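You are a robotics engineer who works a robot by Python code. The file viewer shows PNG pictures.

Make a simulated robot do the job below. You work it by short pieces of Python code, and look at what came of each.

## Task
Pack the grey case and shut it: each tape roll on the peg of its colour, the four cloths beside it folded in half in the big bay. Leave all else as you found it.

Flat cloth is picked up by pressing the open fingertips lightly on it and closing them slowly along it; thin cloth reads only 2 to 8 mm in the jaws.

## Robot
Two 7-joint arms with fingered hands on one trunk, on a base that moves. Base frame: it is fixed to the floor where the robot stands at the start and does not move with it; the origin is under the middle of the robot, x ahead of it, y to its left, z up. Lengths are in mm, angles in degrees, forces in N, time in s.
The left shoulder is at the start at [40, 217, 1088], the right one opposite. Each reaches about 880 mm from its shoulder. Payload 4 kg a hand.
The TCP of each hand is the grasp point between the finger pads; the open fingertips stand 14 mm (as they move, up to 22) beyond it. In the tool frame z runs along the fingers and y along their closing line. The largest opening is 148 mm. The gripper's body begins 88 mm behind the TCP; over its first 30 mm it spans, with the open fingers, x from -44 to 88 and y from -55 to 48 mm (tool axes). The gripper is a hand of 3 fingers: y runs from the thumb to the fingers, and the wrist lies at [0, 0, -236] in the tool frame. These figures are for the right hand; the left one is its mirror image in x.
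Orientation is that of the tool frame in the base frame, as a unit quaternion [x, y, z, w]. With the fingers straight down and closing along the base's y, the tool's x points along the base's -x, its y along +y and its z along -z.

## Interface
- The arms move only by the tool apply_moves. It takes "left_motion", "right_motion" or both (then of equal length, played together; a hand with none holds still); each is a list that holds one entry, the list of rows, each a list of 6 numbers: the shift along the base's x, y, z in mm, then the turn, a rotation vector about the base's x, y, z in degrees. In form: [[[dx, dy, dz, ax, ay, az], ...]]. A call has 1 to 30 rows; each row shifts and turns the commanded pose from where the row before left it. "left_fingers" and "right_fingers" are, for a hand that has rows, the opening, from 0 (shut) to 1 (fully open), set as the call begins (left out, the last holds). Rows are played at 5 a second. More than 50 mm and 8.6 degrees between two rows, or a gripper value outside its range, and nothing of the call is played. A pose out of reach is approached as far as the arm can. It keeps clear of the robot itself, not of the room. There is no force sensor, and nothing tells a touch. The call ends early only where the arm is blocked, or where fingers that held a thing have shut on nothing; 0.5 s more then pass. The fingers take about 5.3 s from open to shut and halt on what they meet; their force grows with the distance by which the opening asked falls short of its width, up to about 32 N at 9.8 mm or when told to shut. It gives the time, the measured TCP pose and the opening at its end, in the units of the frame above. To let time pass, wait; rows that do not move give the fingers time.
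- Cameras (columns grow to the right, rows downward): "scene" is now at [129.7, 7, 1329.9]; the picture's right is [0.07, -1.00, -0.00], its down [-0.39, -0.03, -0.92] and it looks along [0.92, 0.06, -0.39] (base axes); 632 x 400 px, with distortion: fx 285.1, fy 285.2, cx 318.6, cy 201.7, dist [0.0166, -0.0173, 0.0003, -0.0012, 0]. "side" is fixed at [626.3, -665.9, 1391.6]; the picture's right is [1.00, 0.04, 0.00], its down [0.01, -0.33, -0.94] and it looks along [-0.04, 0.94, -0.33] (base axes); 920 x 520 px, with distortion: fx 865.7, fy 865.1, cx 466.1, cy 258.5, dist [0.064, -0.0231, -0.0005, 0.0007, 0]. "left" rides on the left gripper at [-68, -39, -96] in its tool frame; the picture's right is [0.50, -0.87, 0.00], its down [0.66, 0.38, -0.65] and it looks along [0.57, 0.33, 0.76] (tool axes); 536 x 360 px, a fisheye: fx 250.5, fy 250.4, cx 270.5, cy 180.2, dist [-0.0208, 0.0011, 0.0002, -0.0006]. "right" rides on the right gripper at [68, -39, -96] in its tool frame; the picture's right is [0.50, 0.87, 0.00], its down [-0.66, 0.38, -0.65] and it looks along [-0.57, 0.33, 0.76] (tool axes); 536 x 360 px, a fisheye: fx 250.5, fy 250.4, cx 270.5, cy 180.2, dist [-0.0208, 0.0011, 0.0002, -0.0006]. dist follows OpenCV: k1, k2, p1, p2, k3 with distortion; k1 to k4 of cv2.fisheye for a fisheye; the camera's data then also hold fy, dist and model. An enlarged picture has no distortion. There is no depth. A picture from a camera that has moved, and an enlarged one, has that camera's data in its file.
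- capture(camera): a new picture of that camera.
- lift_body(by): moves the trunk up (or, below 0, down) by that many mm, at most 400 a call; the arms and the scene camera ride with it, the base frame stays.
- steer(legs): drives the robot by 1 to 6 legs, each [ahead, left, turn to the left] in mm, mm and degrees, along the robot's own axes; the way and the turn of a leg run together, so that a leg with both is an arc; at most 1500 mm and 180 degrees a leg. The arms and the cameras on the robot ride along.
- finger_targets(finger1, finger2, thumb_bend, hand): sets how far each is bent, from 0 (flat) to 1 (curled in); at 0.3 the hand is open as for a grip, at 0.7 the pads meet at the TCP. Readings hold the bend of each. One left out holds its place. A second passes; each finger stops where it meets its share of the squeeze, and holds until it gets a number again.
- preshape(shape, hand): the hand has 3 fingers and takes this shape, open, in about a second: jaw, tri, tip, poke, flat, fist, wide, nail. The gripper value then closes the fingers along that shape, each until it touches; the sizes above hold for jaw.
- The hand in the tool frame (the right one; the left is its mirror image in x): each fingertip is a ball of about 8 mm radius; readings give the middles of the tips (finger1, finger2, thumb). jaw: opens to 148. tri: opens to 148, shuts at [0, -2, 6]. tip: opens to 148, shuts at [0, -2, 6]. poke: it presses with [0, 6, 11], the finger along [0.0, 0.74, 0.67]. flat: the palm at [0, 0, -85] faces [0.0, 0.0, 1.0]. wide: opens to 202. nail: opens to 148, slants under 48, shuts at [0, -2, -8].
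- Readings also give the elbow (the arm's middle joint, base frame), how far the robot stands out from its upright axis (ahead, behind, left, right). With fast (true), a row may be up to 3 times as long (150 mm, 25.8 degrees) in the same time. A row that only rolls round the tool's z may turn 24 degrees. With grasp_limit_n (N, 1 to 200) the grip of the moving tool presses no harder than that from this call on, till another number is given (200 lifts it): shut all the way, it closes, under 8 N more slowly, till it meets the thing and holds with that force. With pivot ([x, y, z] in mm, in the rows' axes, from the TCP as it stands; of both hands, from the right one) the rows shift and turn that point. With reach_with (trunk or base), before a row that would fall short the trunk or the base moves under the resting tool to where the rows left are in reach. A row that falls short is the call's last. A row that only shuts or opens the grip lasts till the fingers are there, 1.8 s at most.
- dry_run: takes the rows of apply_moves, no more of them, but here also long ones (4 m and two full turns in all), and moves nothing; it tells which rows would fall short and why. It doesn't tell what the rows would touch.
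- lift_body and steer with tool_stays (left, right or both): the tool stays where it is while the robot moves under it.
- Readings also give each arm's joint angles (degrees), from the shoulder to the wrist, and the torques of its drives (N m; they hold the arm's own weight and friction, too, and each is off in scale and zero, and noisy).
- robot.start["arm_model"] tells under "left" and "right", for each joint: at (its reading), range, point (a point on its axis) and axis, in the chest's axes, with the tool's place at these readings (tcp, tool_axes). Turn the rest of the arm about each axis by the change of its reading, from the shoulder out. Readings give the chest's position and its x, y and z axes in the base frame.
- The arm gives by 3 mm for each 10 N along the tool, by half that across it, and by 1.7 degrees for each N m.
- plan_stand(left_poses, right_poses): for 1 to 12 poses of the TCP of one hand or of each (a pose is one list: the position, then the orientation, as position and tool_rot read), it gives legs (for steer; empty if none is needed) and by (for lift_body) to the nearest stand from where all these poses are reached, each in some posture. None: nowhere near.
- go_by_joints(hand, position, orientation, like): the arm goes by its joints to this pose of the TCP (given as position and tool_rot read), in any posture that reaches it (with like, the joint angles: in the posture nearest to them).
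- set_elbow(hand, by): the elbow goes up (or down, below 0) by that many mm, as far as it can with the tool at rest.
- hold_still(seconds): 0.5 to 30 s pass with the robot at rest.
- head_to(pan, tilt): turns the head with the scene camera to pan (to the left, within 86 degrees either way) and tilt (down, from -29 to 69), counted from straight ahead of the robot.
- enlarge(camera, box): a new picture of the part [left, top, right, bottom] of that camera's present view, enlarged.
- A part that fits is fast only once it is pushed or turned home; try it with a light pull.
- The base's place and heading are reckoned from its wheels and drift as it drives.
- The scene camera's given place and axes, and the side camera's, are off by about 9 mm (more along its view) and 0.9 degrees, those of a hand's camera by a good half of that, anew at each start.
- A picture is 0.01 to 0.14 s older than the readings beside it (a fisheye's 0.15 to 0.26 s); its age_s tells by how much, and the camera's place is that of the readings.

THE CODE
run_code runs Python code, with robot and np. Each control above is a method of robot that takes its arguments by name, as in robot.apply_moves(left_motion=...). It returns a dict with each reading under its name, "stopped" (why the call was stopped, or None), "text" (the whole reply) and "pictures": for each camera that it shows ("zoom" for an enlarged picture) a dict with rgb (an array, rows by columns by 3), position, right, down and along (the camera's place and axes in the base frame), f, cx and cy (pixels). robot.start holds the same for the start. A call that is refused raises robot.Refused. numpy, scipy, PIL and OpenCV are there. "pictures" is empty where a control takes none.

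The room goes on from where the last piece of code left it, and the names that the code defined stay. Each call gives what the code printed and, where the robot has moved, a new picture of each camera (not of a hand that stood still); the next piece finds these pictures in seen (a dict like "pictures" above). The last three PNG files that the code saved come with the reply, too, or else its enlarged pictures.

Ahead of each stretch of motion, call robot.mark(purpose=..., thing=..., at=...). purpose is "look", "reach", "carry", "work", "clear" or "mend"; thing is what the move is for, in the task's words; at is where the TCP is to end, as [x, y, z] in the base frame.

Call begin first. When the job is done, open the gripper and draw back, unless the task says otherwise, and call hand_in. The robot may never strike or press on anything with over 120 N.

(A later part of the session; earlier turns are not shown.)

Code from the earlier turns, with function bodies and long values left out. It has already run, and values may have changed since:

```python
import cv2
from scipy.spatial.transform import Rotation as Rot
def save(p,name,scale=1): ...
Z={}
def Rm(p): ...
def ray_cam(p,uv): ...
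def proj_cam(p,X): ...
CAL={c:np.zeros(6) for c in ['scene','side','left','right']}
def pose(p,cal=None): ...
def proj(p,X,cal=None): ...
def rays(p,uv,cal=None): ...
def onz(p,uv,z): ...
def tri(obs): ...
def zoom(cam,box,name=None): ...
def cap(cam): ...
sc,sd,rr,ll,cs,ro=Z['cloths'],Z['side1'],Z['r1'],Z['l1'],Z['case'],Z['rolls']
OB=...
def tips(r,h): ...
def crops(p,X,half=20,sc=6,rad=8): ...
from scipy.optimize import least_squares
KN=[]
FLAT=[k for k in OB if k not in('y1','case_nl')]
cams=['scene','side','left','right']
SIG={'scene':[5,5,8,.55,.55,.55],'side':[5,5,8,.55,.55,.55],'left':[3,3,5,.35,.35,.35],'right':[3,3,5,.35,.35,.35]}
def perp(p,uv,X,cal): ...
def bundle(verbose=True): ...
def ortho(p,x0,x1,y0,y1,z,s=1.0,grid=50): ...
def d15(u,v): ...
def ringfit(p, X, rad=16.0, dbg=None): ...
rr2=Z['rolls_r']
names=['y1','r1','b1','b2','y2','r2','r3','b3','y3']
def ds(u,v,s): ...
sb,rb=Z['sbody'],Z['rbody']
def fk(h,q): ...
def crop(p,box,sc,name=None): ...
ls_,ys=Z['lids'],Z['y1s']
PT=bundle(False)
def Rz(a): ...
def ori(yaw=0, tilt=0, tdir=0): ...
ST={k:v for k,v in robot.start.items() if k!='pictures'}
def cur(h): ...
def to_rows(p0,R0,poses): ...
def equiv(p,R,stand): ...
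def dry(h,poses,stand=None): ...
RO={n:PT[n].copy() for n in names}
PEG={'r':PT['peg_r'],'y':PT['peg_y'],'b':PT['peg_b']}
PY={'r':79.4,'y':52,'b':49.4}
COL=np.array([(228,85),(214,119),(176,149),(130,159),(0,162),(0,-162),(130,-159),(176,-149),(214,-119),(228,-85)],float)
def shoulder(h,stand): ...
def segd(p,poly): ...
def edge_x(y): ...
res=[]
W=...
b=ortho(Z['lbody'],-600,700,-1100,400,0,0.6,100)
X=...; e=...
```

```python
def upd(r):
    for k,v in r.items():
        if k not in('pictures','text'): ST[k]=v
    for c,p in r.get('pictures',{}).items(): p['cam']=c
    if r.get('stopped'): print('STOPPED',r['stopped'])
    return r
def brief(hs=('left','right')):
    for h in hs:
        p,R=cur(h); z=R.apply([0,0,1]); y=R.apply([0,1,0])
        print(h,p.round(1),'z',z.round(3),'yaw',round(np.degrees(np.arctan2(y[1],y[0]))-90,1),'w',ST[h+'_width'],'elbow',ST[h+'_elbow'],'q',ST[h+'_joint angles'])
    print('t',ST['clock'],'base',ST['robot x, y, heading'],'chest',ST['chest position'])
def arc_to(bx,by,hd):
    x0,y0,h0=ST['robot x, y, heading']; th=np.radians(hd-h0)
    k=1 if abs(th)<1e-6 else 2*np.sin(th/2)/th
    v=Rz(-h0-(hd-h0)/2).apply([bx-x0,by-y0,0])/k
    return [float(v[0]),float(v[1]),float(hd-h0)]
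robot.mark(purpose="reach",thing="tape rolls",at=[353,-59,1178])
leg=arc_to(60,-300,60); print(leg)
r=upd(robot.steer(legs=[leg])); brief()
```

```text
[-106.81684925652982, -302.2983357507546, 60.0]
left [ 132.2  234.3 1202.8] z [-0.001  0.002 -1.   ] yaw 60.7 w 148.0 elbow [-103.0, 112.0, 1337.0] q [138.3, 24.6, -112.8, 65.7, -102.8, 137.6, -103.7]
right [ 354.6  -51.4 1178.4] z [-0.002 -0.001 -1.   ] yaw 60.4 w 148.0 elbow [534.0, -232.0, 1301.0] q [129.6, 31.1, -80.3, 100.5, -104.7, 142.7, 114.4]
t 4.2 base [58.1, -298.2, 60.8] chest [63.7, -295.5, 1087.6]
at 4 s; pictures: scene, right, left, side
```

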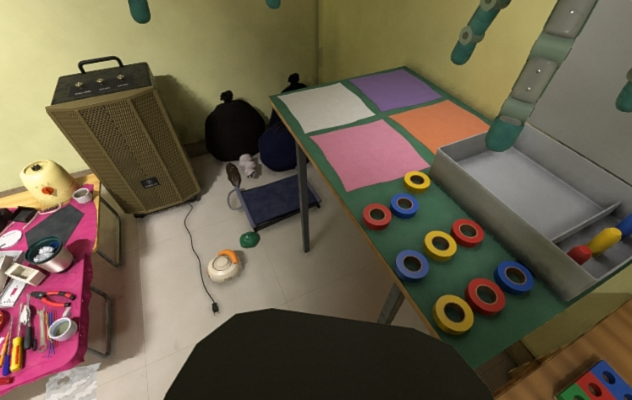

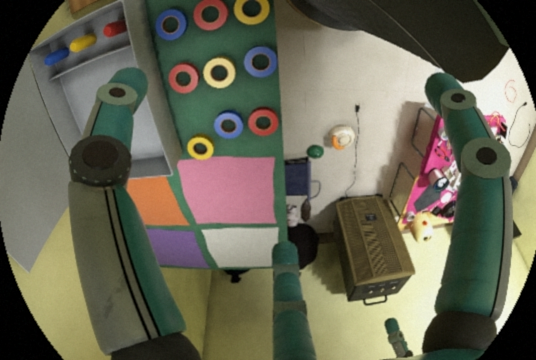

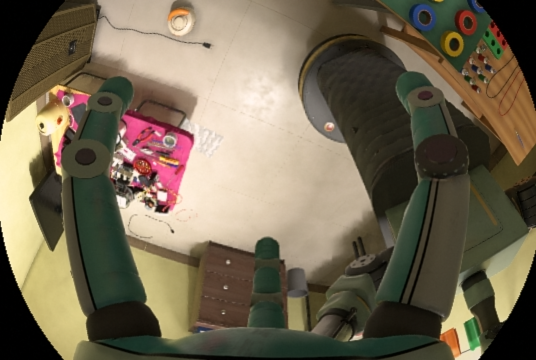

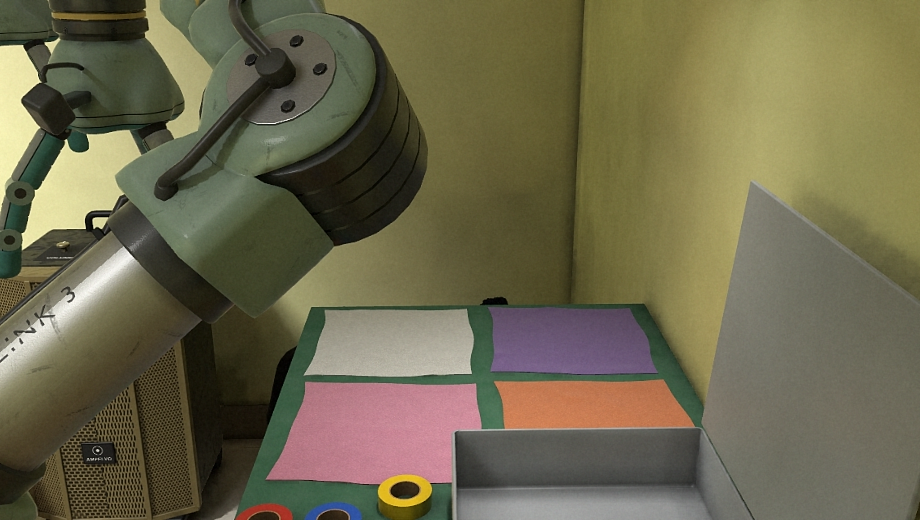

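```python
ODO={0:np.zeros(3),1:np.zeros(3)}; STAND=1; ODC={0:np.array([4,1,0.]),1:np.array([58,-298,0.])}
# world = ODC + Rz(odo[2])*(told-ODC) + odo[:2]
def pose(p,cal=None,odo=None):
    c=(cal or CAL)[p['cam']]
    if '_R' not in p:
        U,_,Vt=np.linalg.svd(Rm(p)); p['_R']=U@Vt
    R=p['_R']; o=np.array(p['position'])+R.T@c[:3]; R=cv2.Rodrigues(np.radians(c[3:]))[0].T@R
    s=p.get('stand',0)
    if s and p['cam']!='side':
        e=((cal or {}).get('odo') or ODO)[s]; T=cv2.Rodrigues(np.array([0,0,np.radians(e[2])]))[0]
        o=ODC[s]+T@(o-ODC[s])+[e[0],e[1],0]; R=R@T.T
    return o,R
def told(X,s=None):
    s=STAND if s is None else s; e=ODO[s]; return ODC[s]+Rz(-e[2]).apply(np.array(X,float)-[e[0],e[1],0]-ODC[s])
def world(X,s=None):
    s=STAND if s is None else s; e=ODO[s]; return ODC[s]+Rz(e[2]).apply(np.array(X,float)-ODC[s])+[e[0],e[1],0]
def zoom(cam,box,name=None,sc=1):
    r=robot.enlarge(camera=cam,box=[int(b) for b in box]); p=r['pictures']['zoom']; p['cam']=cam; p['stand']=STAND
    if name: save(p,name,sc)
    return p
def cap(cam):
    p=robot.capture(camera=cam)['pictures'][cam]; p['cam']=cam; p['stand']=STAND; return p
H1={c:cap(c) for c in ['scene','right','left']}
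Z['s1rolls']=zoom('scene',[350,160,550,345],'a.png',1.3)
Z['r1all']=zoom('right',[150,0,290,170]); Z['r1peg']=zoom('right',[30,0,140,80],'b.png',1.5)
Z['s1peg']=zoom('scene',[540,185,632,305],'c.png',1.5)
for n in names:
    X=PT[n].copy(); X[2]=798.6
    A,ra,ea=ringfit(Z['s1rolls'],X); B,rb_,eb=ringfit(Z['r1all'],X)
    print(n,X.round(1),(A-X).round(1),round(ra,1),round(ea,2),(B-X).round(1),round(rb_,1),round(eb,2))
```

```text
y1 [523.2 184.  798.6] [1.4 4.4 0. ] 18.9 0.25 [-0.2 -0.1  0. ] 25.2 1.38
r1 [535.9  13.4 798.6] [-0.4  5.1  0. ] 19.0 0.15 [-0.9 -1.1  0. ] 24.9 1.18
b1 [ 547.  -102.4  798.6] [-0.5  5.2  0. ] 19.1 0.18 [-0.5 -0.7  0. ] 26.2 1.22
b2 [451.2 127.6 798.6] [1.5 5.6 0. ] 19.5 0.21 [ 0.4 -0.5  0. ] 25.1 1.14
y2 [459.6   7.9 798.6] [0.9 5.1 0. ] 18.0 0.08 [ 0.2 -0.7  0. ] 25.3 1.36
r2 [ 469.6 -112.1  798.6] [-1.1  5.6  0. ] 18.7 0.14 [-0.7 -1.6  0. ] 25.3 1.31
r3 [375.6 122.  798.6] [2.1 5.9 0. ] 18.9 0.11 [-1.4 -1.   0. ] 25.0 1.33
b3 [378.7 -11.1 798.6] [1.2 5.2 0. ] 18.8 0.15 [-1.1 -1.3  0. ] 25.3 1.56
y3 [ 393.4 -116.8  798.6] [0.2 5.2 0. ] 17.9 0.07 [-0.5 -1.9  0. ] 25.0 1.65
at 4 s; pictures: a.png, b.png, c.png
```

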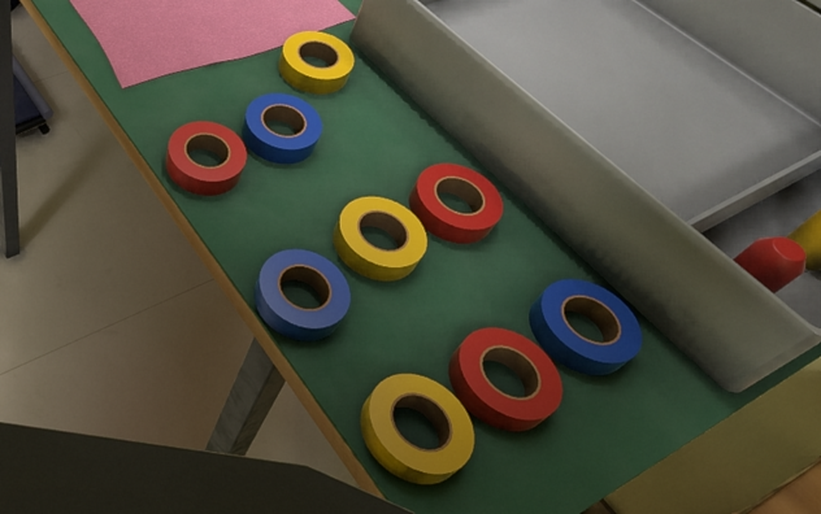

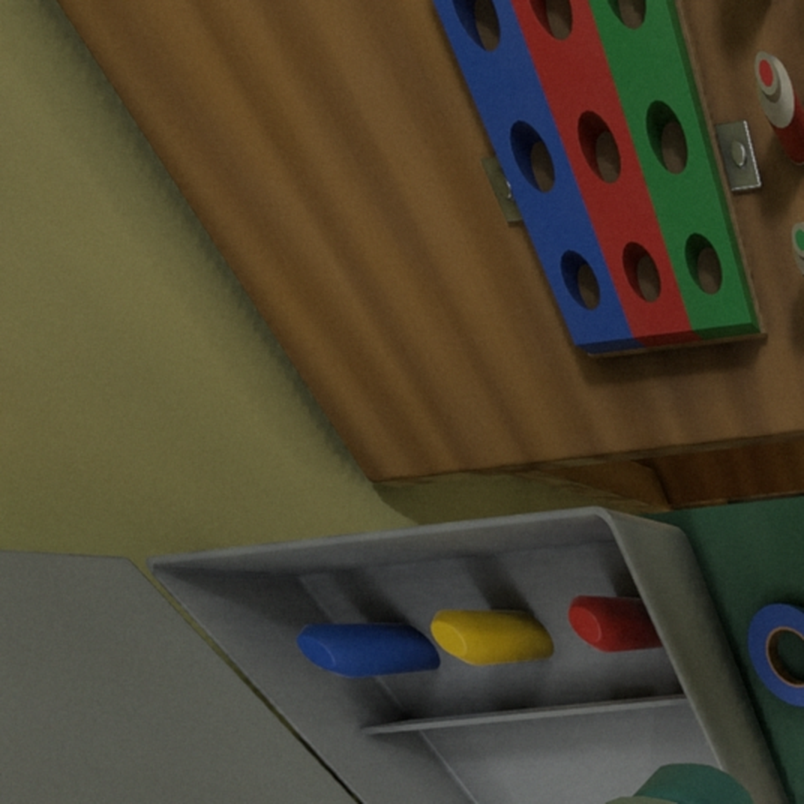

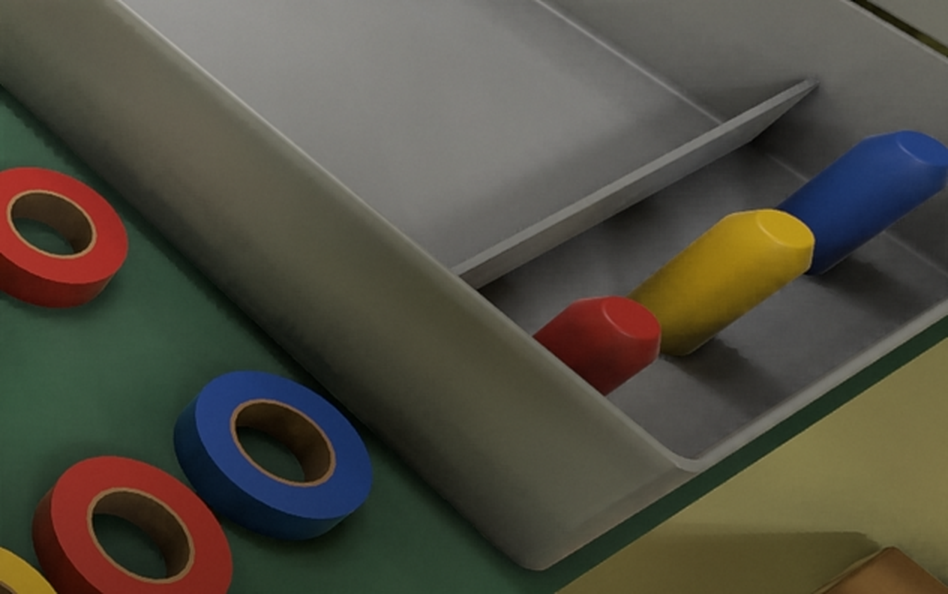

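```python
from scipy.ndimage import map_coordinates, gaussian_filter
def ringfind(p,X,search=12,radii=(17.0,),s=4):
    # centre of a roll's top face on the plane z=X[2]: edge of the hole (r 17) and the outer edge (r 31)
    X=np.array(X,float); H=36+search
    im=ortho(p,X[0]-H,X[0]+H,X[1]-H,X[1]+H,X[2],s,0).astype(float)
    g=[(gaussian_filter(im[...,c],1.2,order=(1,0)),gaussian_filter(im[...,c],1.2,order=(0,1))) for c in range(3)]
    th=np.linspace(0,2*np.pi,90,endpoint=False); ca,sa=np.cos(th),np.sin(th)
    def score(dx,dy):
        t=0
        for r in (16.9,18.4,31.0):
            v=(H-dx-r*ca)*s; u=(H-dy-r*sa)*s; m=0
            for gv,gu in g: m=m+(map_coordinates(gv,[v,u],order=1)*ca+map_coordinates(gu,[v,u],order=1)*sa)**2
            t+=np.mean(m**0.25)
        return t
    best=max((score(a,b),a,b) for a in np.arange(-search,search+.1,1.0) for b in np.arange(-search,search+.1,1.0))
    best=max((score(a,b),a,b) for a in best[1]+np.arange(-1,1.1,.125) for b in best[2]+np.arange(-1,1.1,.125))
    return X+[best[1],best[2],0],best[0]
for n in names:
    X=PT[n].copy(); X[2]=798.6; o=[]; out=[]
    for p in (ro,rr2,Z['s1rolls'],Z['r1all']):
        A,sc_=ringfind(p,X,9); o.append((p,tuple(proj(p,A)[0]))); out.append(((A-X)[:2].round(1),round(sc_,1)))
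    print(n,out)
    if n=='y1': o.append((ys,(373,339)))
    OB[n]=o
rp,sp=Z['r1peg'],Z['s1peg']
OB['peg_b']+=[(rp,d15(316,647)),(sp,d15(922,149))]
OB['peg_y']+=[(rp,d15(449,635)),(sp,d15(784,229))]
OB['peg_r']+=[(rp,d15(586,621)),(sp,d15(628,319))]
OB['div_f']+=[(rp,d15(364,731)),(sp,d15(813,80))]
OB['case_nr']+=[(rp,d15(604,509)),(sp,d15(692,470))]
OB['case_fr']+=[(rp,d15(151,563))]
OB['lid_r']+=[(rp,d15(129,559))]
OB['pink_nr']+=[(Z['s1rolls'],ds(121,87,1.3))]
def bundle(verbose=True,show=None):
    keys=list(OB); X0=np.array([tri(OB[k])[0] for k in keys]); ss=[s for s in ODO if s]; n0=25+3*len(ss)
    obs=[(p,ray_cam(p,uv)[0],i,None,0.4) for i,k in enumerate(keys) for p,uv in OB[k]]+[(p,ray_cam(p,uv)[0],None,x,s) for p,uv,x,s in KN]
    def f(v,full=False):
        cal={c:v[6*i:6*i+6] for i,c in enumerate(cams)}; zt=v[24]; cal['odo']={s:v[25+3*j:28+3*j] for j,s in enumerate(ss)}; X=v[n0:].reshape(-1,3); r=[]; ps={}; es=[]
        for c in cams: r.append(cal[c]/SIG[c])
        for s in ss: r.append(cal['odo'][s]/[15,15,2])
        for p,d,i,x,sg in obs:
            if id(p) not in ps: ps[id(p)]=pose(p,cal)
            o,R=ps[id(p)]; y=R@((X[i] if x is None else x)-o); dist=np.sqrt(y@y); e=y-d*dist; es.append(np.sqrt(e@e))
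            r.append(e/np.hypot(sg,dist*(0.9 if x is None else 0.5)/p['f']))
        r.append([(X[i,2]-zt-1)/1.5 for i,k in enumerate(keys) if k in FLAT])
        r.append([(X[i,2]-zt-19)/0.5 for i,k in enumerate(keys) if k in names])
        return es if full else np.concatenate(r)
    v0=np.r_[np.concatenate([CAL[c] for c in cams]),780,np.concatenate([ODO[s] for s in ss]),X0.ravel()]
    s_=least_squares(f,v0,loss='soft_l1',f_scale=1.5,max_nfev=25)
    for i,c in enumerate(cams): CAL[c]=s_.x[6*i:6*i+6]
    for j,s in enumerate(ss): ODO[s]=s_.x[25+3*j:28+3*j]
    sd_=np.sqrt(np.diag(np.linalg.inv(s_.jac.T@s_.jac))); es=f(s_.x,True)
    if verbose:
        for i,c in enumerate(cams): print(c,CAL[c].round(2),sd_[6*i:6*i+6].round(2))
        print('zt',s_.x[24].round(2),sd_[24].round(2),'cost',round(s_.cost,1),'odo',ODO)
        for i,(k,x) in enumerate(zip(keys,s_.x[n0:].reshape(-1,3))):
            if show is None or k in show: print(k,x.round(1),[round(float(e),1) for e,o in zip(es,obs) if o[2]==i])
    return dict(zip(keys,s_.x[n0:].reshape(-1,3)))
PT=bundle()
```

```text
y1 [(array([0.1, 0.1]), np.float64(15.3)), (array([ 0. , -0.5]), np.float64(11.5)), (array([2.2, 5.6]), np.float64(12.3)), (array([-0.5,  7.8]), np.float64(12.1))]
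r1 [(array([-1.5,  0. ]), np.float64(13.4)), (array([-1.6, -0.5]), np.float64(9.9)), (array([-0.5,  5. ]), np.float64(12.0)), (array([-1.4,  7.1]), np.float64(11.3))]
b1 [(array([-0.5,  0.2]), np.float64(13.6)), (array([-0.6, -0.4]), np.float64(10.8)), (array([-0.4,  5.1]), np.float64(11.6)), (array([0. , 7.1]), np.float64(11.4))]
b2 [(array([-0.4, -0.1]), np.float64(14.8)), (array([-0.2, -0.5]), np.float64(11.2)), (array([1.5, 5.6]), np.float64(11.6)), (array([-0.9,  7. ]), np.float64(11.3))]
y2 [(array([-0.1,  0.1]), np.float64(14.6)), (array([-0.2, -0.2]), np.float64(12.9)), (array([0.9, 5.5]), np.float64(13.1)), (array([-0.1,  6.9]), np.float64(15.2))]
r2 [(array([-1.5,  0.5]), np.float64(13.9)), (array([-1.5,  0. ]), np.float64(10.9)), (array([-1.2,  5.6]), np.float64(11.6)), (array([-0.9,  7. ]), np.float64(11.2))]
r3 [(array([0.4, 0.1]), np.float64(13.4)), (array([0.5, 0. ]), np.float64(10.5)), (array([2.2, 6.1]), np.float64(11.2)), (array([-0.2,  6.9]), np.float64(10.5))]
b3 [(array([0.1, 0.1]), np.float64(12.4)), (array([ 0.1, -0.1]), np.float64(10.6)), (array([1.1, 5.6]), np.float64(11.3)), (array([0.1, 6.2]), np.float64(11.2))]
y3 [(array([-0.2,  0. ]), np.float64(14.9)), (array([-0.4, -0.4]), np.float64(13.2)), (array([0.1, 5.4]), np.float64(12.1)), (array([0.2, 5.9]), np.float64(12.7))]
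scene [ 3.1  -0.24 -2.46 -0.    0.14 -0.13] [0.97 0.87 0.83 0.11 0.12 0.1 ]
side [ 2.83  3.04  6.51 -0.29 -0.05 -0.03] [2.01 1.42 2.1  0.08 0.13 0.12]
left [ 2.82  5.01  3.52  0.02 -0.05  0.48] [0.9  0.87 1.06 0.2  0.19 0.2 ]
right [-8.89  3.93  8.81 -0.01 -0.03  0.54] [0.76 0.69 0.84 0.1  0.11 0.12]
zt 779.07 1.28 cost 40.2 odo {0: array([0., 0., 0.]), 1: array([-0.595, -5.065, -0.016])}
pink_nr [349.7 223.9 780.7] [1.2, 0.3, 2.1, 2.4, 1.4]
pink_nl [343.  473.3 780.2] [0.1, 0.2, 3.7]
pink_fl [594.8 478.6 779.8] [0.7, 0.1, 1.4, 1.1]
pink_fr [598.9 230.  781.2] [0.9, 3.4, 1.9]
white_nr [335.7 492.7 780.5] [0.6, 0.4, 1.6]
white_fr [587.2 509.4 779.8] [0.4, 0.1, 0.8]
white_fl [569.3 759.6 780. ] [0.3, 0.1]
or_nl [620.5 484.9 781.1] [0.9, 0.5, 2.2, 2.8]
or_fl [872.6 506.7 779.8] [0.9, 0.4, 2.3]
pu_nr [615.7 517.  780.7] [0.3, 0.3, 0.8]
pu_fr [867.7 526.  779.8] [0.8, 0.5, 2.5, 5.0]
pu_fl [859.5 777.  779.1] [1.2, 0.4, 1.7]
pu_nl [607.  766.9 779.9] [1.0, 0.4, 3.8]
tab_fl [889.6 799.9 778.3] [1.7, 0.5, 5.4, 1.0]
y1 [522.5 184.4 798.1] [0.2, 0.5, 1.2, 1.0, 0.0]
case_nl [577.1 205.3 863.6] [0.6, 0.5, 1.1, 2.0]
peg_b [ 844.5 -109.4  850.4] [0.8, 0.2, 1.2, 0.6]
peg_y [ 748.  -116.5  852.6] [0.2, 0.1, 0.5, 0.4]
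peg_r [ 652.5 -123.   854. ] [0.4, 0.1, 0.8, 0.6]
case_nr [ 608.2 -172.7  860.1] [0.1, 0.1, 0.4, 0.3]
case_fr [ 889.2 -150.9  862.6] [0.1, 0.1, 0.7]
div_f [883.8 -59.9 824.6] [0.3, 0.2, 2.1, 0.4]
lid_r [ 897.  -154.2  864.7] [0.1, 0.3, 2.6]
floor_fr [ 884.1 -149.4  789.8] [0.3, 0.3]
r1 [533.7  13.6 798. ] [0.3, 0.6, 0.6, 0.6]
b1 [ 545.8 -102.2  797.9] [0.6, 0.8, 0.4, 0.5]
b2 [450.2 127.8 798.1] [0.1, 0.3, 0.9, 0.8]
y2 [458.8   8.2 798.1] [0.2, 0.4, 0.5, 0.3]
r2 [ 467.5 -111.6  798. ] [0.5, 0.6, 0.2, 0.3]
r3 [375.3 122.5 798.2] [0.1, 0.1, 1.0, 0.9]
b3 [378.1 -10.9 798.1] [0.2, 0.3, 0.5, 0.4]
y3 [ 392.5 -116.9  798.1] [0.5, 0.6, 0.2, 0.4]
lid_tl [ 886.3  230.  1155.4] [0.0, 0.2]
lid_bl [862.7 231.9 867.6] [0.1, 1.8, 0.3]
case_fl [859.  225.9 864.8] [1.3, 1.1, 0.7]
at 4 s; pictures: none, as the robot has not moved
```

```python
from scipy.spatial.transform import Slerp
def dense(wps,blend):
    # wps: list of (p,R); gives parameter samples u (waypoint index), positions with rounded corners
    P_=np.array([w[0] for w in wps],float); n=len(P_)-1; u=np.linspace(0,n,n*200+1)
    X=np.stack([np.interp(u,np.arange(n+1),P_[:,k]) for k in range(3)],1)
    bl=blend if np.ndim(blend) else [blend]*(n-1)
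    for i in range(1,n):
        la,lb=np.linalg.norm(P_[i]-P_[i-1]),np.linalg.norm(P_[i+1]-P_[i]); b=bl[i-1]
        if min(la,lb)<1e-6 or b<=0: continue
        fa,fb=min(b/la,0.5 if i>1 else .9),min(b/lb,0.5 if i<n-1 else .9)
        A=P_[i]+(P_[i-1]-P_[i])*fa; B=P_[i]+(P_[i+1]-P_[i])*fb
        m=(u>i-fa)&(u<i+fb); t=np.where(u[m]<i,0.5*(u[m]-i+fa)/fa,0.5+0.5*(u[m]-i)/fb)[:,None]
        X[m]=(1-t)**2*A+2*t*(1-t)*P_[i]+t**2*B
    return u,X,Slerp(np.arange(n+1),Rot.concatenate([w[1] for w in wps]))(u)
CMD={}
def start_pose(h): return CMD.get(h) or cur(h)
def plan(W,vmax=45,acc=16,blend=35,wmax=7.5,v0=4,vend=3,vseg=None):
    D={h:dense([start_pose(h)]+list(w),blend) for h,w in W.items()}
    u=next(iter(D.values()))[0]; dsm=np.zeros(len(u)-1)
    for h,(u,X,R) in D.items():
        dsm=np.maximum(dsm,np.maximum(np.linalg.norm(np.diff(X,axis=0),axis=1),np.degrees((R[1:]*R[:-1].inv()).magnitude())*vmax/wmax))
    dsm=np.maximum(dsm,1e-6); v=np.full(len(u),float(vmax))
    if vseg is not None: v=np.minimum(v,np.array(vseg,float)[np.minimum(u.astype(int),len(vseg)-1)])
    v[0]=min(v[0],v0); v[-1]=min(v[-1],vend)
    for i in range(len(dsm)): v[i+1]=min(v[i+1],np.sqrt(v[i]**2+2*acc*dsm[i]))
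    for i in range(len(dsm)-1,-1,-1): v[i]=min(v[i],np.sqrt(v[i+1]**2+2*acc*dsm[i]))
    t=np.r_[0,np.cumsum(dsm/((v[1:]+v[:-1])/2))]; N=max(1,int(np.ceil(t[-1]-0.02))); uu=np.interp(np.arange(1,N+1)*t[-1]/N,t,u)
    out={}
    for h,(u,X,R) in D.items():
        Rs=Slerp(u,R)(uu); out[h]=[(np.array([np.interp(x,u,X[:,k]) for k in range(3)]),Rs[j]) for j,x in enumerate(uu)]
    return out
def play(poses,fingers=None,check=True,**kw):
    args={}
    for h,L in poses.items(): args[h+'_motion']=[to_rows(*start_pose(h),L)]
    if check:
        t=robot.dry_run(**args)['text']
        if 'fall short' in t: raise RuntimeError(t)
    for h,w in (fingers or {}).items(): args[h+'_fingers']=float(np.clip(w/148,0,1))
    r=upd(robot.apply_moves(**args,**kw))
    for p in r['pictures'].values(): p['stand']=STAND
    for h,L in poses.items():
        CMD[h]=L[-1]
        err=np.array(ST[h+'_position'])-L[-1][0]; ang=np.degrees((cur(h)[1]*L[-1][1].inv()).magnitude())
        print(f" {h}: {len(L)} rows, at {np.array(ST[h+'_position'])}, off {err.round(1)}, {ang:.1f} deg, w {ST[h+'_width']}, t {ST['clock']}")
        if r.get('stopped'): CMD.pop(h,None)
    return r
def move(W,fingers=None,pad=0,play_kw={},**kw):
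    L=plan(W,**kw)
    for h in L: L[h]+= [L[h][-1]]*pad
    return play(L,fingers,**play_kw)
def hold(hs,fingers,n=1,**kw): return play({h:[start_pose(h)]*n for h in hs},fingers,check=False,**kw)
def mark(purpose,thing,at): robot.mark(purpose=purpose,thing=thing,at=[round(float(x),1) for x in at])
ZT=779.1
x,y,_=told(PT['y3'])
mark('reach','yellow tape roll',[x,y,804])
r=move({'right':[([x,y,960],ori(40)),([x,y,850],ori(38))]},{'right':84})
brief(['right']); print(ST['right_fingertips'])
```

```text
right: 10 rows, at [ 391.4 -111.5  850.7], off [-1.6  0.3  0.7], 0.3 deg, w 83.3, t 7.5
right [ 391.4 -111.5  850.7] z [-0.001 -0.003 -1.   ] yaw 38.3 w 83.3 elbow [620.0, -269.0, 1063.0] q [83.5, 49.3, -81.9, 141.4, -129.5, 117.1, 164.7]
t 7.5 base [57.9, -298.0, 60.8] chest [63.0, -293.9, 1087.6]
[[42.4, 24.5, 6.2], [-43.1, 25.1, 6.0], [0.0, -49.6, 5.5]]
at 8 s; pictures: scene, right, side
```

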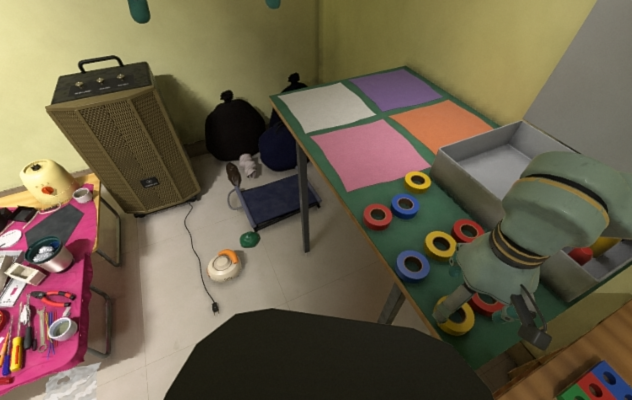

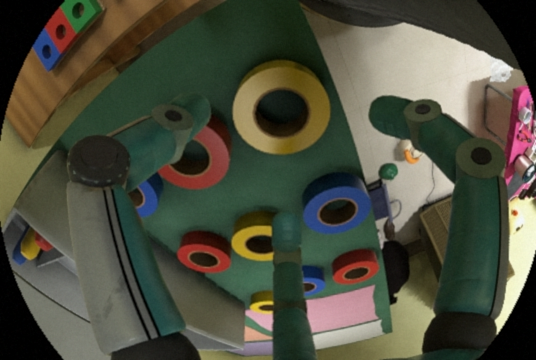

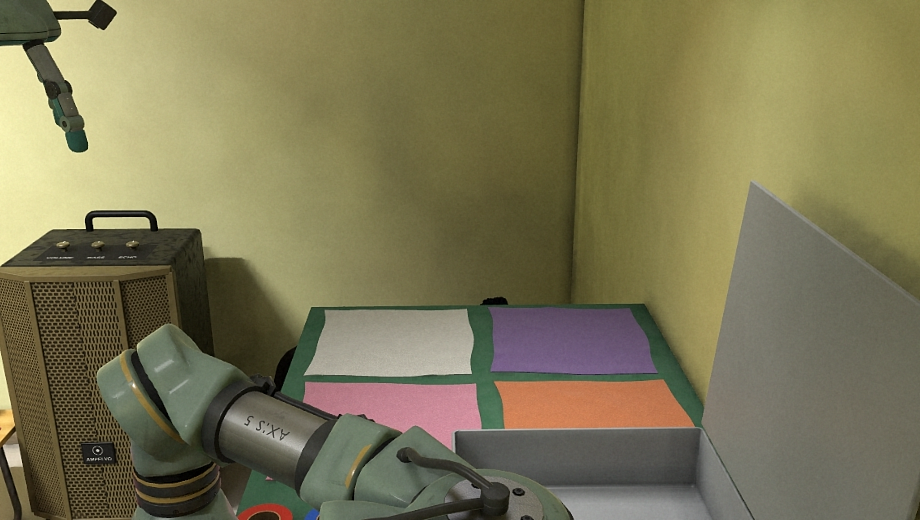

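```python
h=cap('right'); zr=zoom('right',[130,30,410,240],'a.png',1.5); zs=zoom('scene',[420,215,580,365],'b.png',1.5)
for n in ['y3','r2','b3','r1']:
    X=PT[n].copy(); A,sc_=ringfind(h,X,6); print(n,(A-X).round(1),round(sc_,1))
def tool_pt(p,uv,hand,fdir,off):
    # point on a finger's side plane, as (radius, tool z)
    o,d=rays(p,uv); pp,R=cur(hand); o=R.inv().apply(told(o)-pp); d=R.inv().apply(Rz(-ODO[STAND][2]).apply(d[0]))
    e=np.array([np.cos(np.radians(fdir)),np.sin(np.radians(fdir)),0]); n=np.array([-e[1],e[0],0]); n=n*np.sign(n@o)
    t=(off-n@o)/(n@d); X=o+t*d; return round(float(X@e),1),round(float(X[2]),1)
for off in (10,13):
    print(off,'f1 now',tool_pt(h,(483,156),'right',30,off),tool_pt(h,(423,109),'right',30,off),'thumb',tool_pt(h,(99,148),'right',270,off+3),tool_pt(h,(172,116),'right',270,off))
```

```text
y3 [-0.2 -0.2  0. ] 10.9
r2 [ 0.1 -0.5  0. ] 6.6
b3 [0.4 0.1 0. ] 8.5
r1 [ 2.2 -0.9  0. ] 7.6
10 f1 now (64.3, -50.1) (60.2, -18.3) thumb (64.4, -50.5) (53.6, -20.2)
13 f1 now (62.3, -52.5) (58.4, -22.4) thumb (62.9, -53.4) (52.8, -24.9)
at 8 s; pictures: a.png, b.png
```

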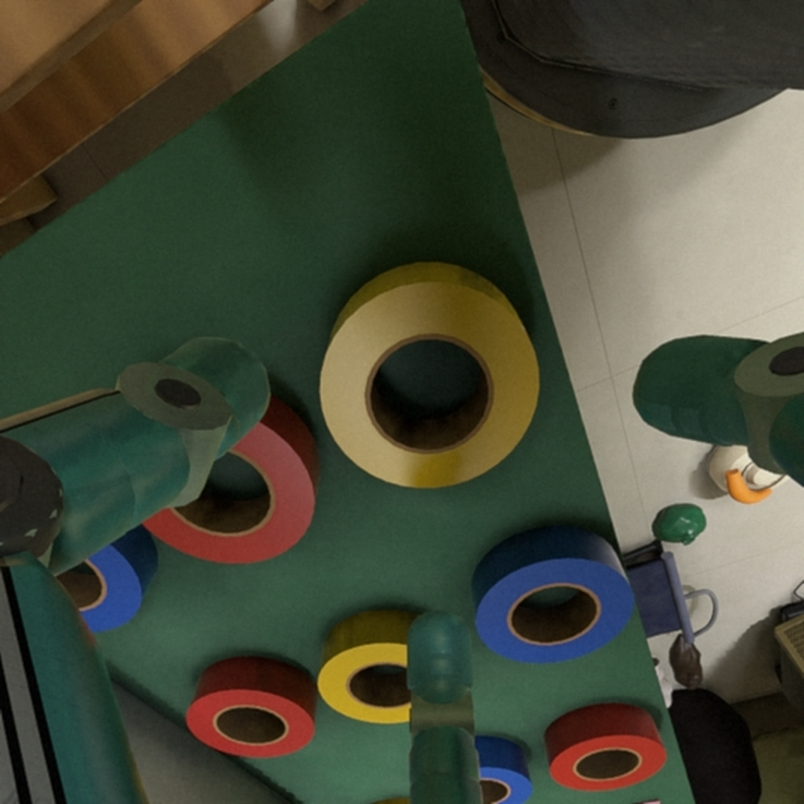

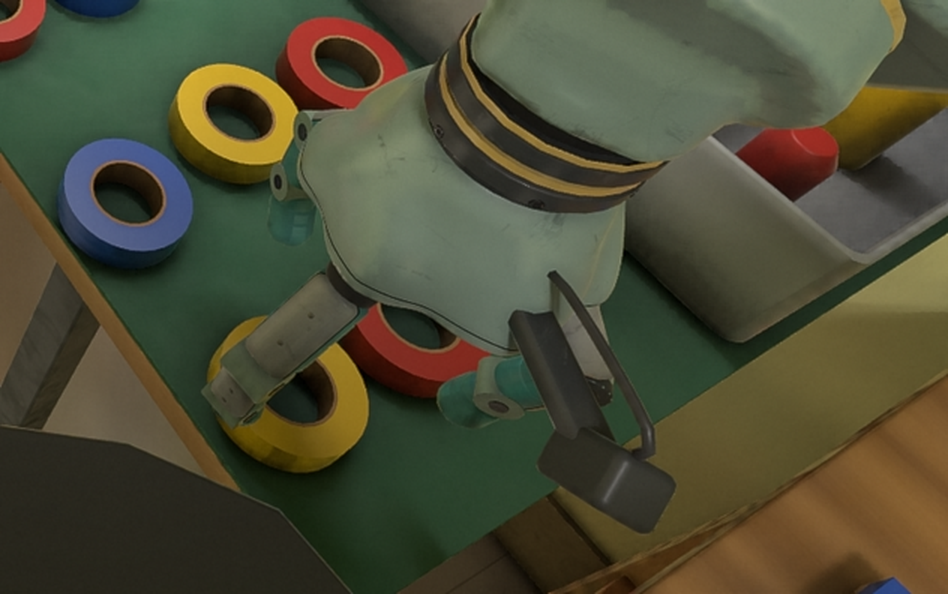

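```python
ZG=796.5
mark('reach','yellow tape roll',[x,y,ZG])
r=move({'right':[([x,y,ZG],ori(38))]},{'right':78},vmax=25)
r=hold(['right'],{'right':40},1,grasp_limit_n=14)
print(ST['right_fingertips'],ST['right_bend'])
zr=zoom('right',[130,30,410,240],'a.png',1.5)
```

```text
right: 4 rows, at [ 391.3 -111.4  798.3], off [-1.7  0.4  1.8], 0.3 deg, w 76.9, t 8.8
 right: 1 rows, at [ 391.4 -111.4  798.2], off [-1.6  0.4  1.7], 0.3 deg, w 56.9, t 9.9
[[30.5, 17.6, 6.0], [-30.6, 17.7, 6.4], [0.0, -35.8, 6.1]] [0.55, 0.55, 0.54]
at 10 s; pictures: scene, right, side, a.png
```

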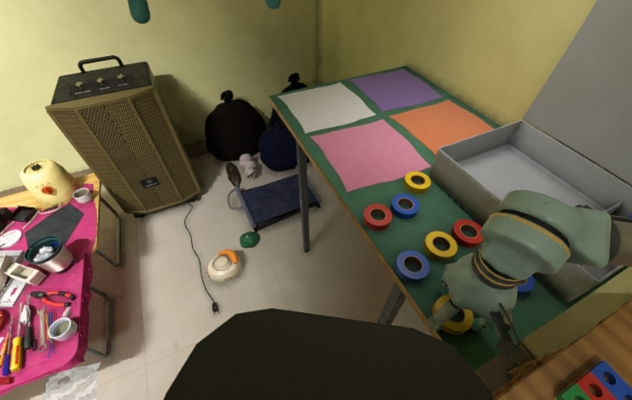

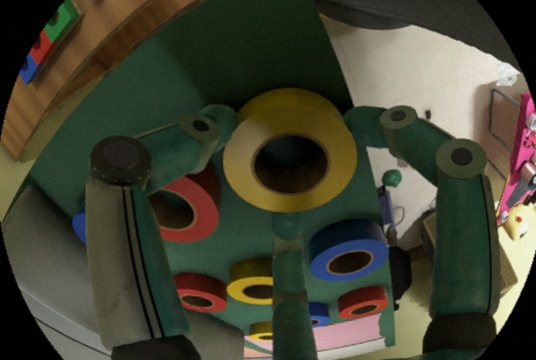

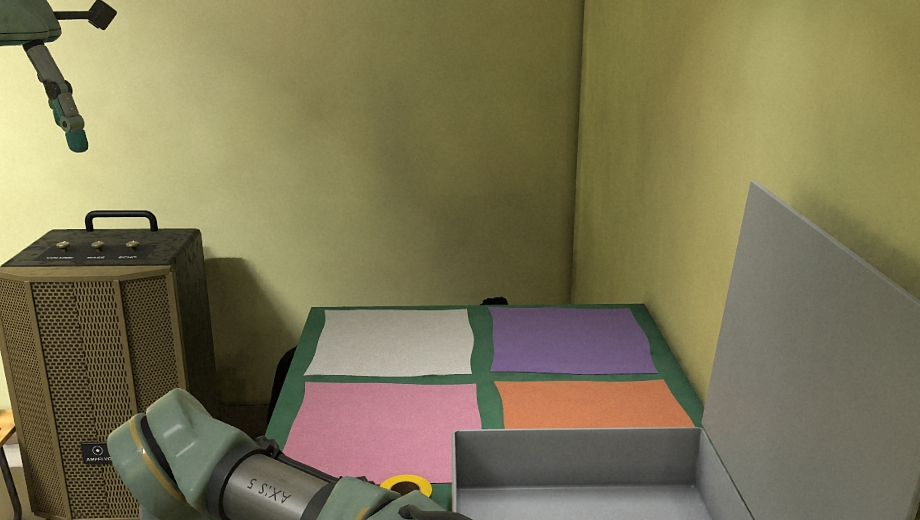

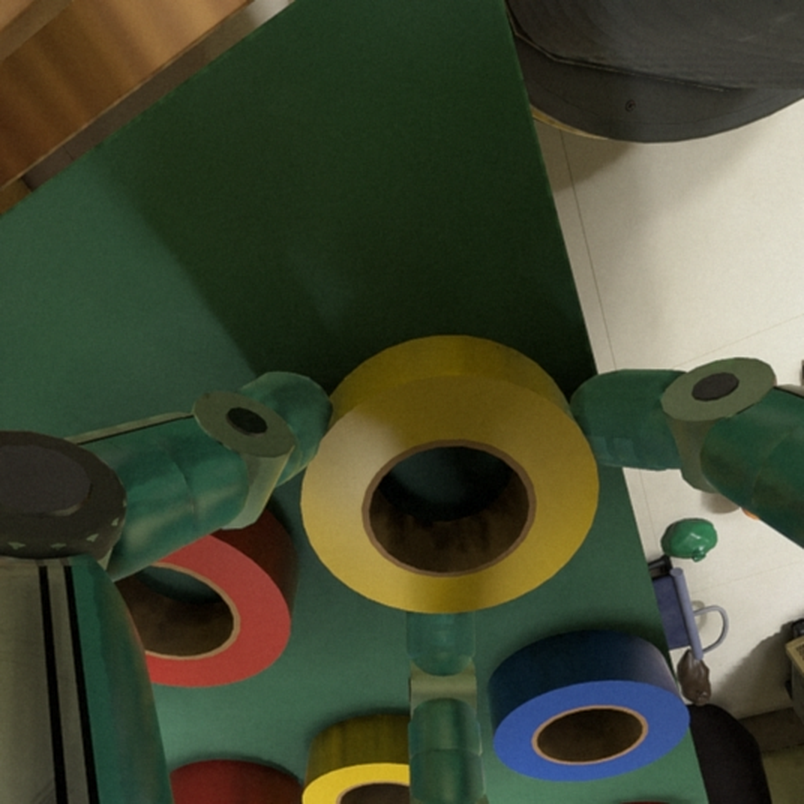

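```python
def inhand(p,ztop_tool=0.0):
    pp,R=cur('right'); X=world(pp+R.apply([0,0,ztop_tool])); A,sc_=ringfind(p,X,4); return R.inv().apply(told(A)-pp).round(1),round(sc_,1)
print([ (z,inhand(zr,z)) for z in (-2,-1,0,1,2)])
X,Y,_=told(PT['peg_y']); Ry=ori(60)
mark('carry','yellow tape roll',[X,Y,850])
r=move({'right':[([x,y,850],ori(40)),([x+110,y,900],ori(46)),([X-40,Y,900],Ry),([X,Y,888],Ry)]},blend=[40,50,20])
brief(['right'])
zr=zoom('right',[130,30,410,240],'a.png',1.5); hp=cap('right')
print([ (z,inhand(zr,z)) for z in (-2,-1,0,1,2)])
```

```text
[(-2, (array([-0.6,  1.3, -2. ]), np.float64(12.9))), (-1, (array([-1.2,  1.7, -1. ]), np.float64(11.4))), (0, (array([-2.3,  1.7, -0. ]), np.float64(9.3))), (1, (array([-3.1,  2. ,  1. ]), np.float64(8.9))), (2, (array([-3.8,  2.4,  2. ]), np.float64(8.4)))]
 right: 12 rows, at [ 746.7 -111.1  888.6], off [-1.8  0.1  0.6], 0.2 deg, w 57.2, t 13.6
right [ 746.7 -111.1  888.6] z [ 0.002 -0.003 -1.   ] yaw 59.9 w 57.2 elbow [635.0, -371.0, 1112.0] q [97.4, 65.4, -94.3, 78.2, -125.3, 113.8, 66.0]
t 13.6 base [57.9, -298.0, 60.8] chest [63.9, -294.2, 1090.1]
[(-2, (array([-0.3,  0.9, -2. ]), np.float64(10.9))), (-1, (array([-0.8,  1.3, -1. ]), np.float64(9.5))), (0, (array([-1.2,  2.1, -0. ]), np.float64(7.9))), (1, (array([-1.7,  3. ,  1. ]), np.float64(7.4))), (2, (array([-2.2,  3.7,  2. ]), np.float64(7.0)))]
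at 14 s; pictures: scene, right, side, a.png
```

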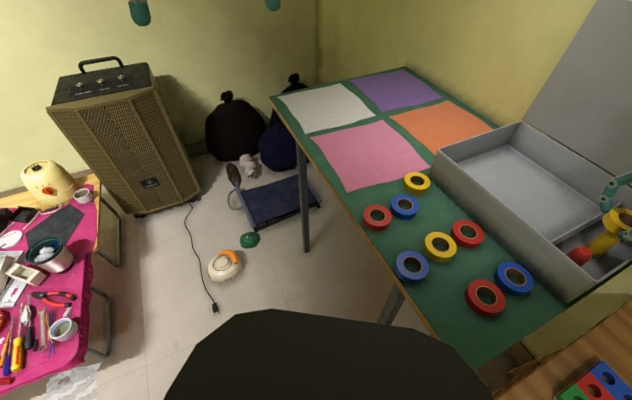

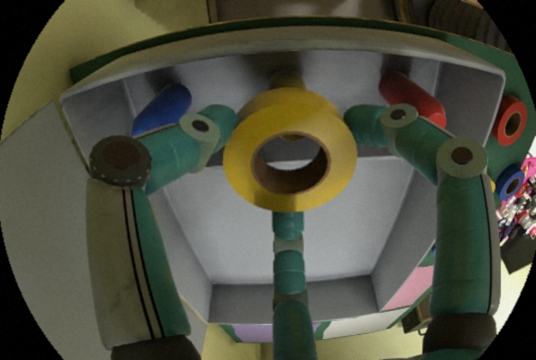

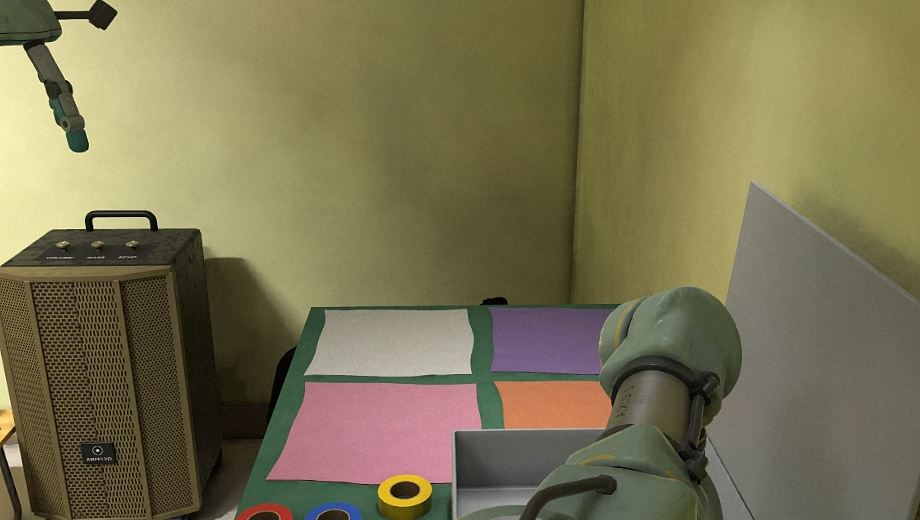

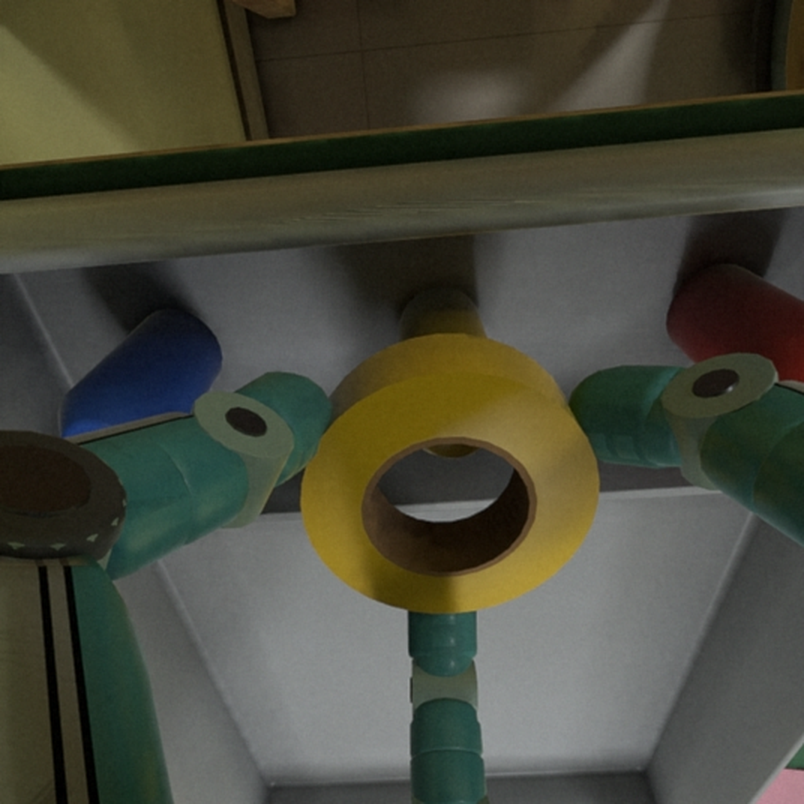

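```python
def circ(C,r,n=48,R=None):
    t=np.linspace(0,2*np.pi,n); c=np.c_[r*np.cos(t),r*np.sin(t),0*t]
    return np.array(C)+(c if R is None else R.apply(c))
def overlay(p,curves,name,sc=1.5,gain=1.0):
    im=cv2.resize(np.clip(p['rgb']*gain,0,255).astype(np.uint8),None,fx=sc,fy=sc,interpolation=cv2.INTER_CUBIC)
    for c in curves:
        uv=((proj(p,c)+.5)*sc-.5); cv2.polylines(im,[(uv*16).round().astype(np.int32)],False,(0,255,255),1,cv2.LINE_AA,4)
    save(im,name); return im
def pegcurves():
    L=[]
    for k in 'ryb':
        C=PT['peg_'+k].copy(); L+=[circ(C,8.65),circ(C-[0,0,10],14.5),circ([C[0],C[1],783],14.5)]
    return L
print([ (z,inhand(zr,z)) for z in (-5,-4,-3,-2.5,-2)])
zw=zoom('right',[50,20,510,200]); print(zw['f'])
zb=zoom('right',[115,70,245,160]); zrd=zoom('right',[350,50,480,150])
a=overlay(zr,pegcurves(),'a.png',1.5,1.6); overlay(zb,pegcurves(),'b.png',1.3,1.6); overlay(zrd,pegcurves(),'c.png',1.3,1.6)
```

```text
[(-5, (array([ 1. , -1.2, -5. ]), np.float64(8.4))), (-4, (array([ 0.6, -0.4, -4. ]), np.float64(9.1))), (-3, (array([ 0.2,  0.3, -3. ]), np.float64(10.6))), (-2.5, (array([-0.1,  0.6, -2.5]), np.float64(11.0))), (-2, (array([-0.3,  0.9, -2. ]), np.float64(10.9)))]
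141.0
at 14 s; pictures: a.png, b.png, c.png
```

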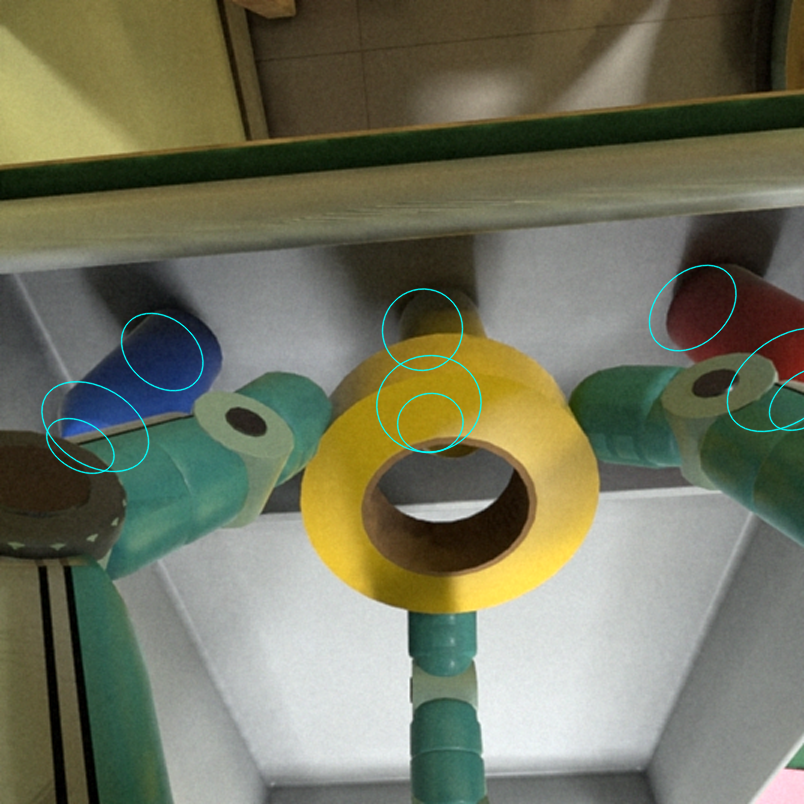

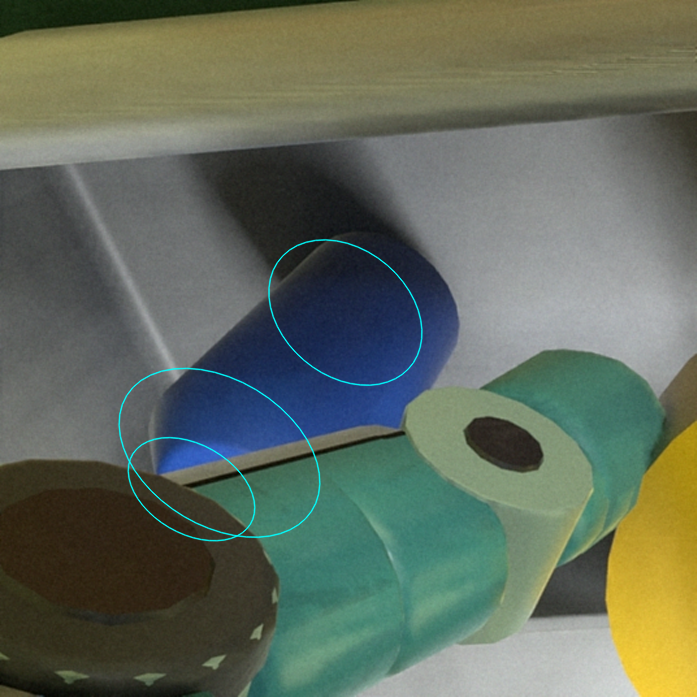

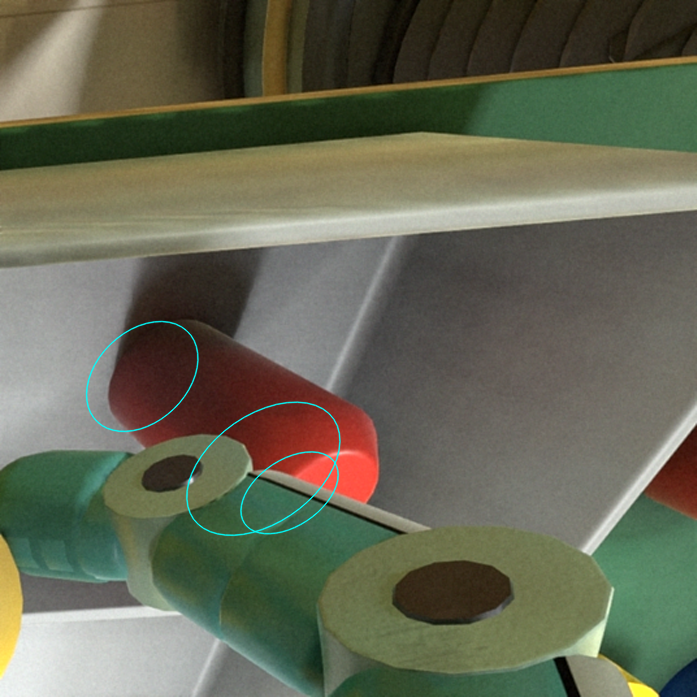

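```python
zc1=zoom('right',[450,40,536,130],'a.png',1.3); zc2=zoom('right',[35,65,115,135],'b.png',1.3); zc3=zoom('scene',[560,170,632,280],'c.png',1.5)
for k in ['case_nr']: print(k,(proj(zc1,PT[k])+.5)*1.3)
for k in ['case_fr','lid_r']: print(k,(proj(zc2,PT[k])+.5)*1.3)
```

```text
case_nr [[447.501 528.162]]
case_fr [[345.493 399.887]]
lid_r [[259.467 380.224]]
at 14 s; pictures: a.png, b.png, c.png
```

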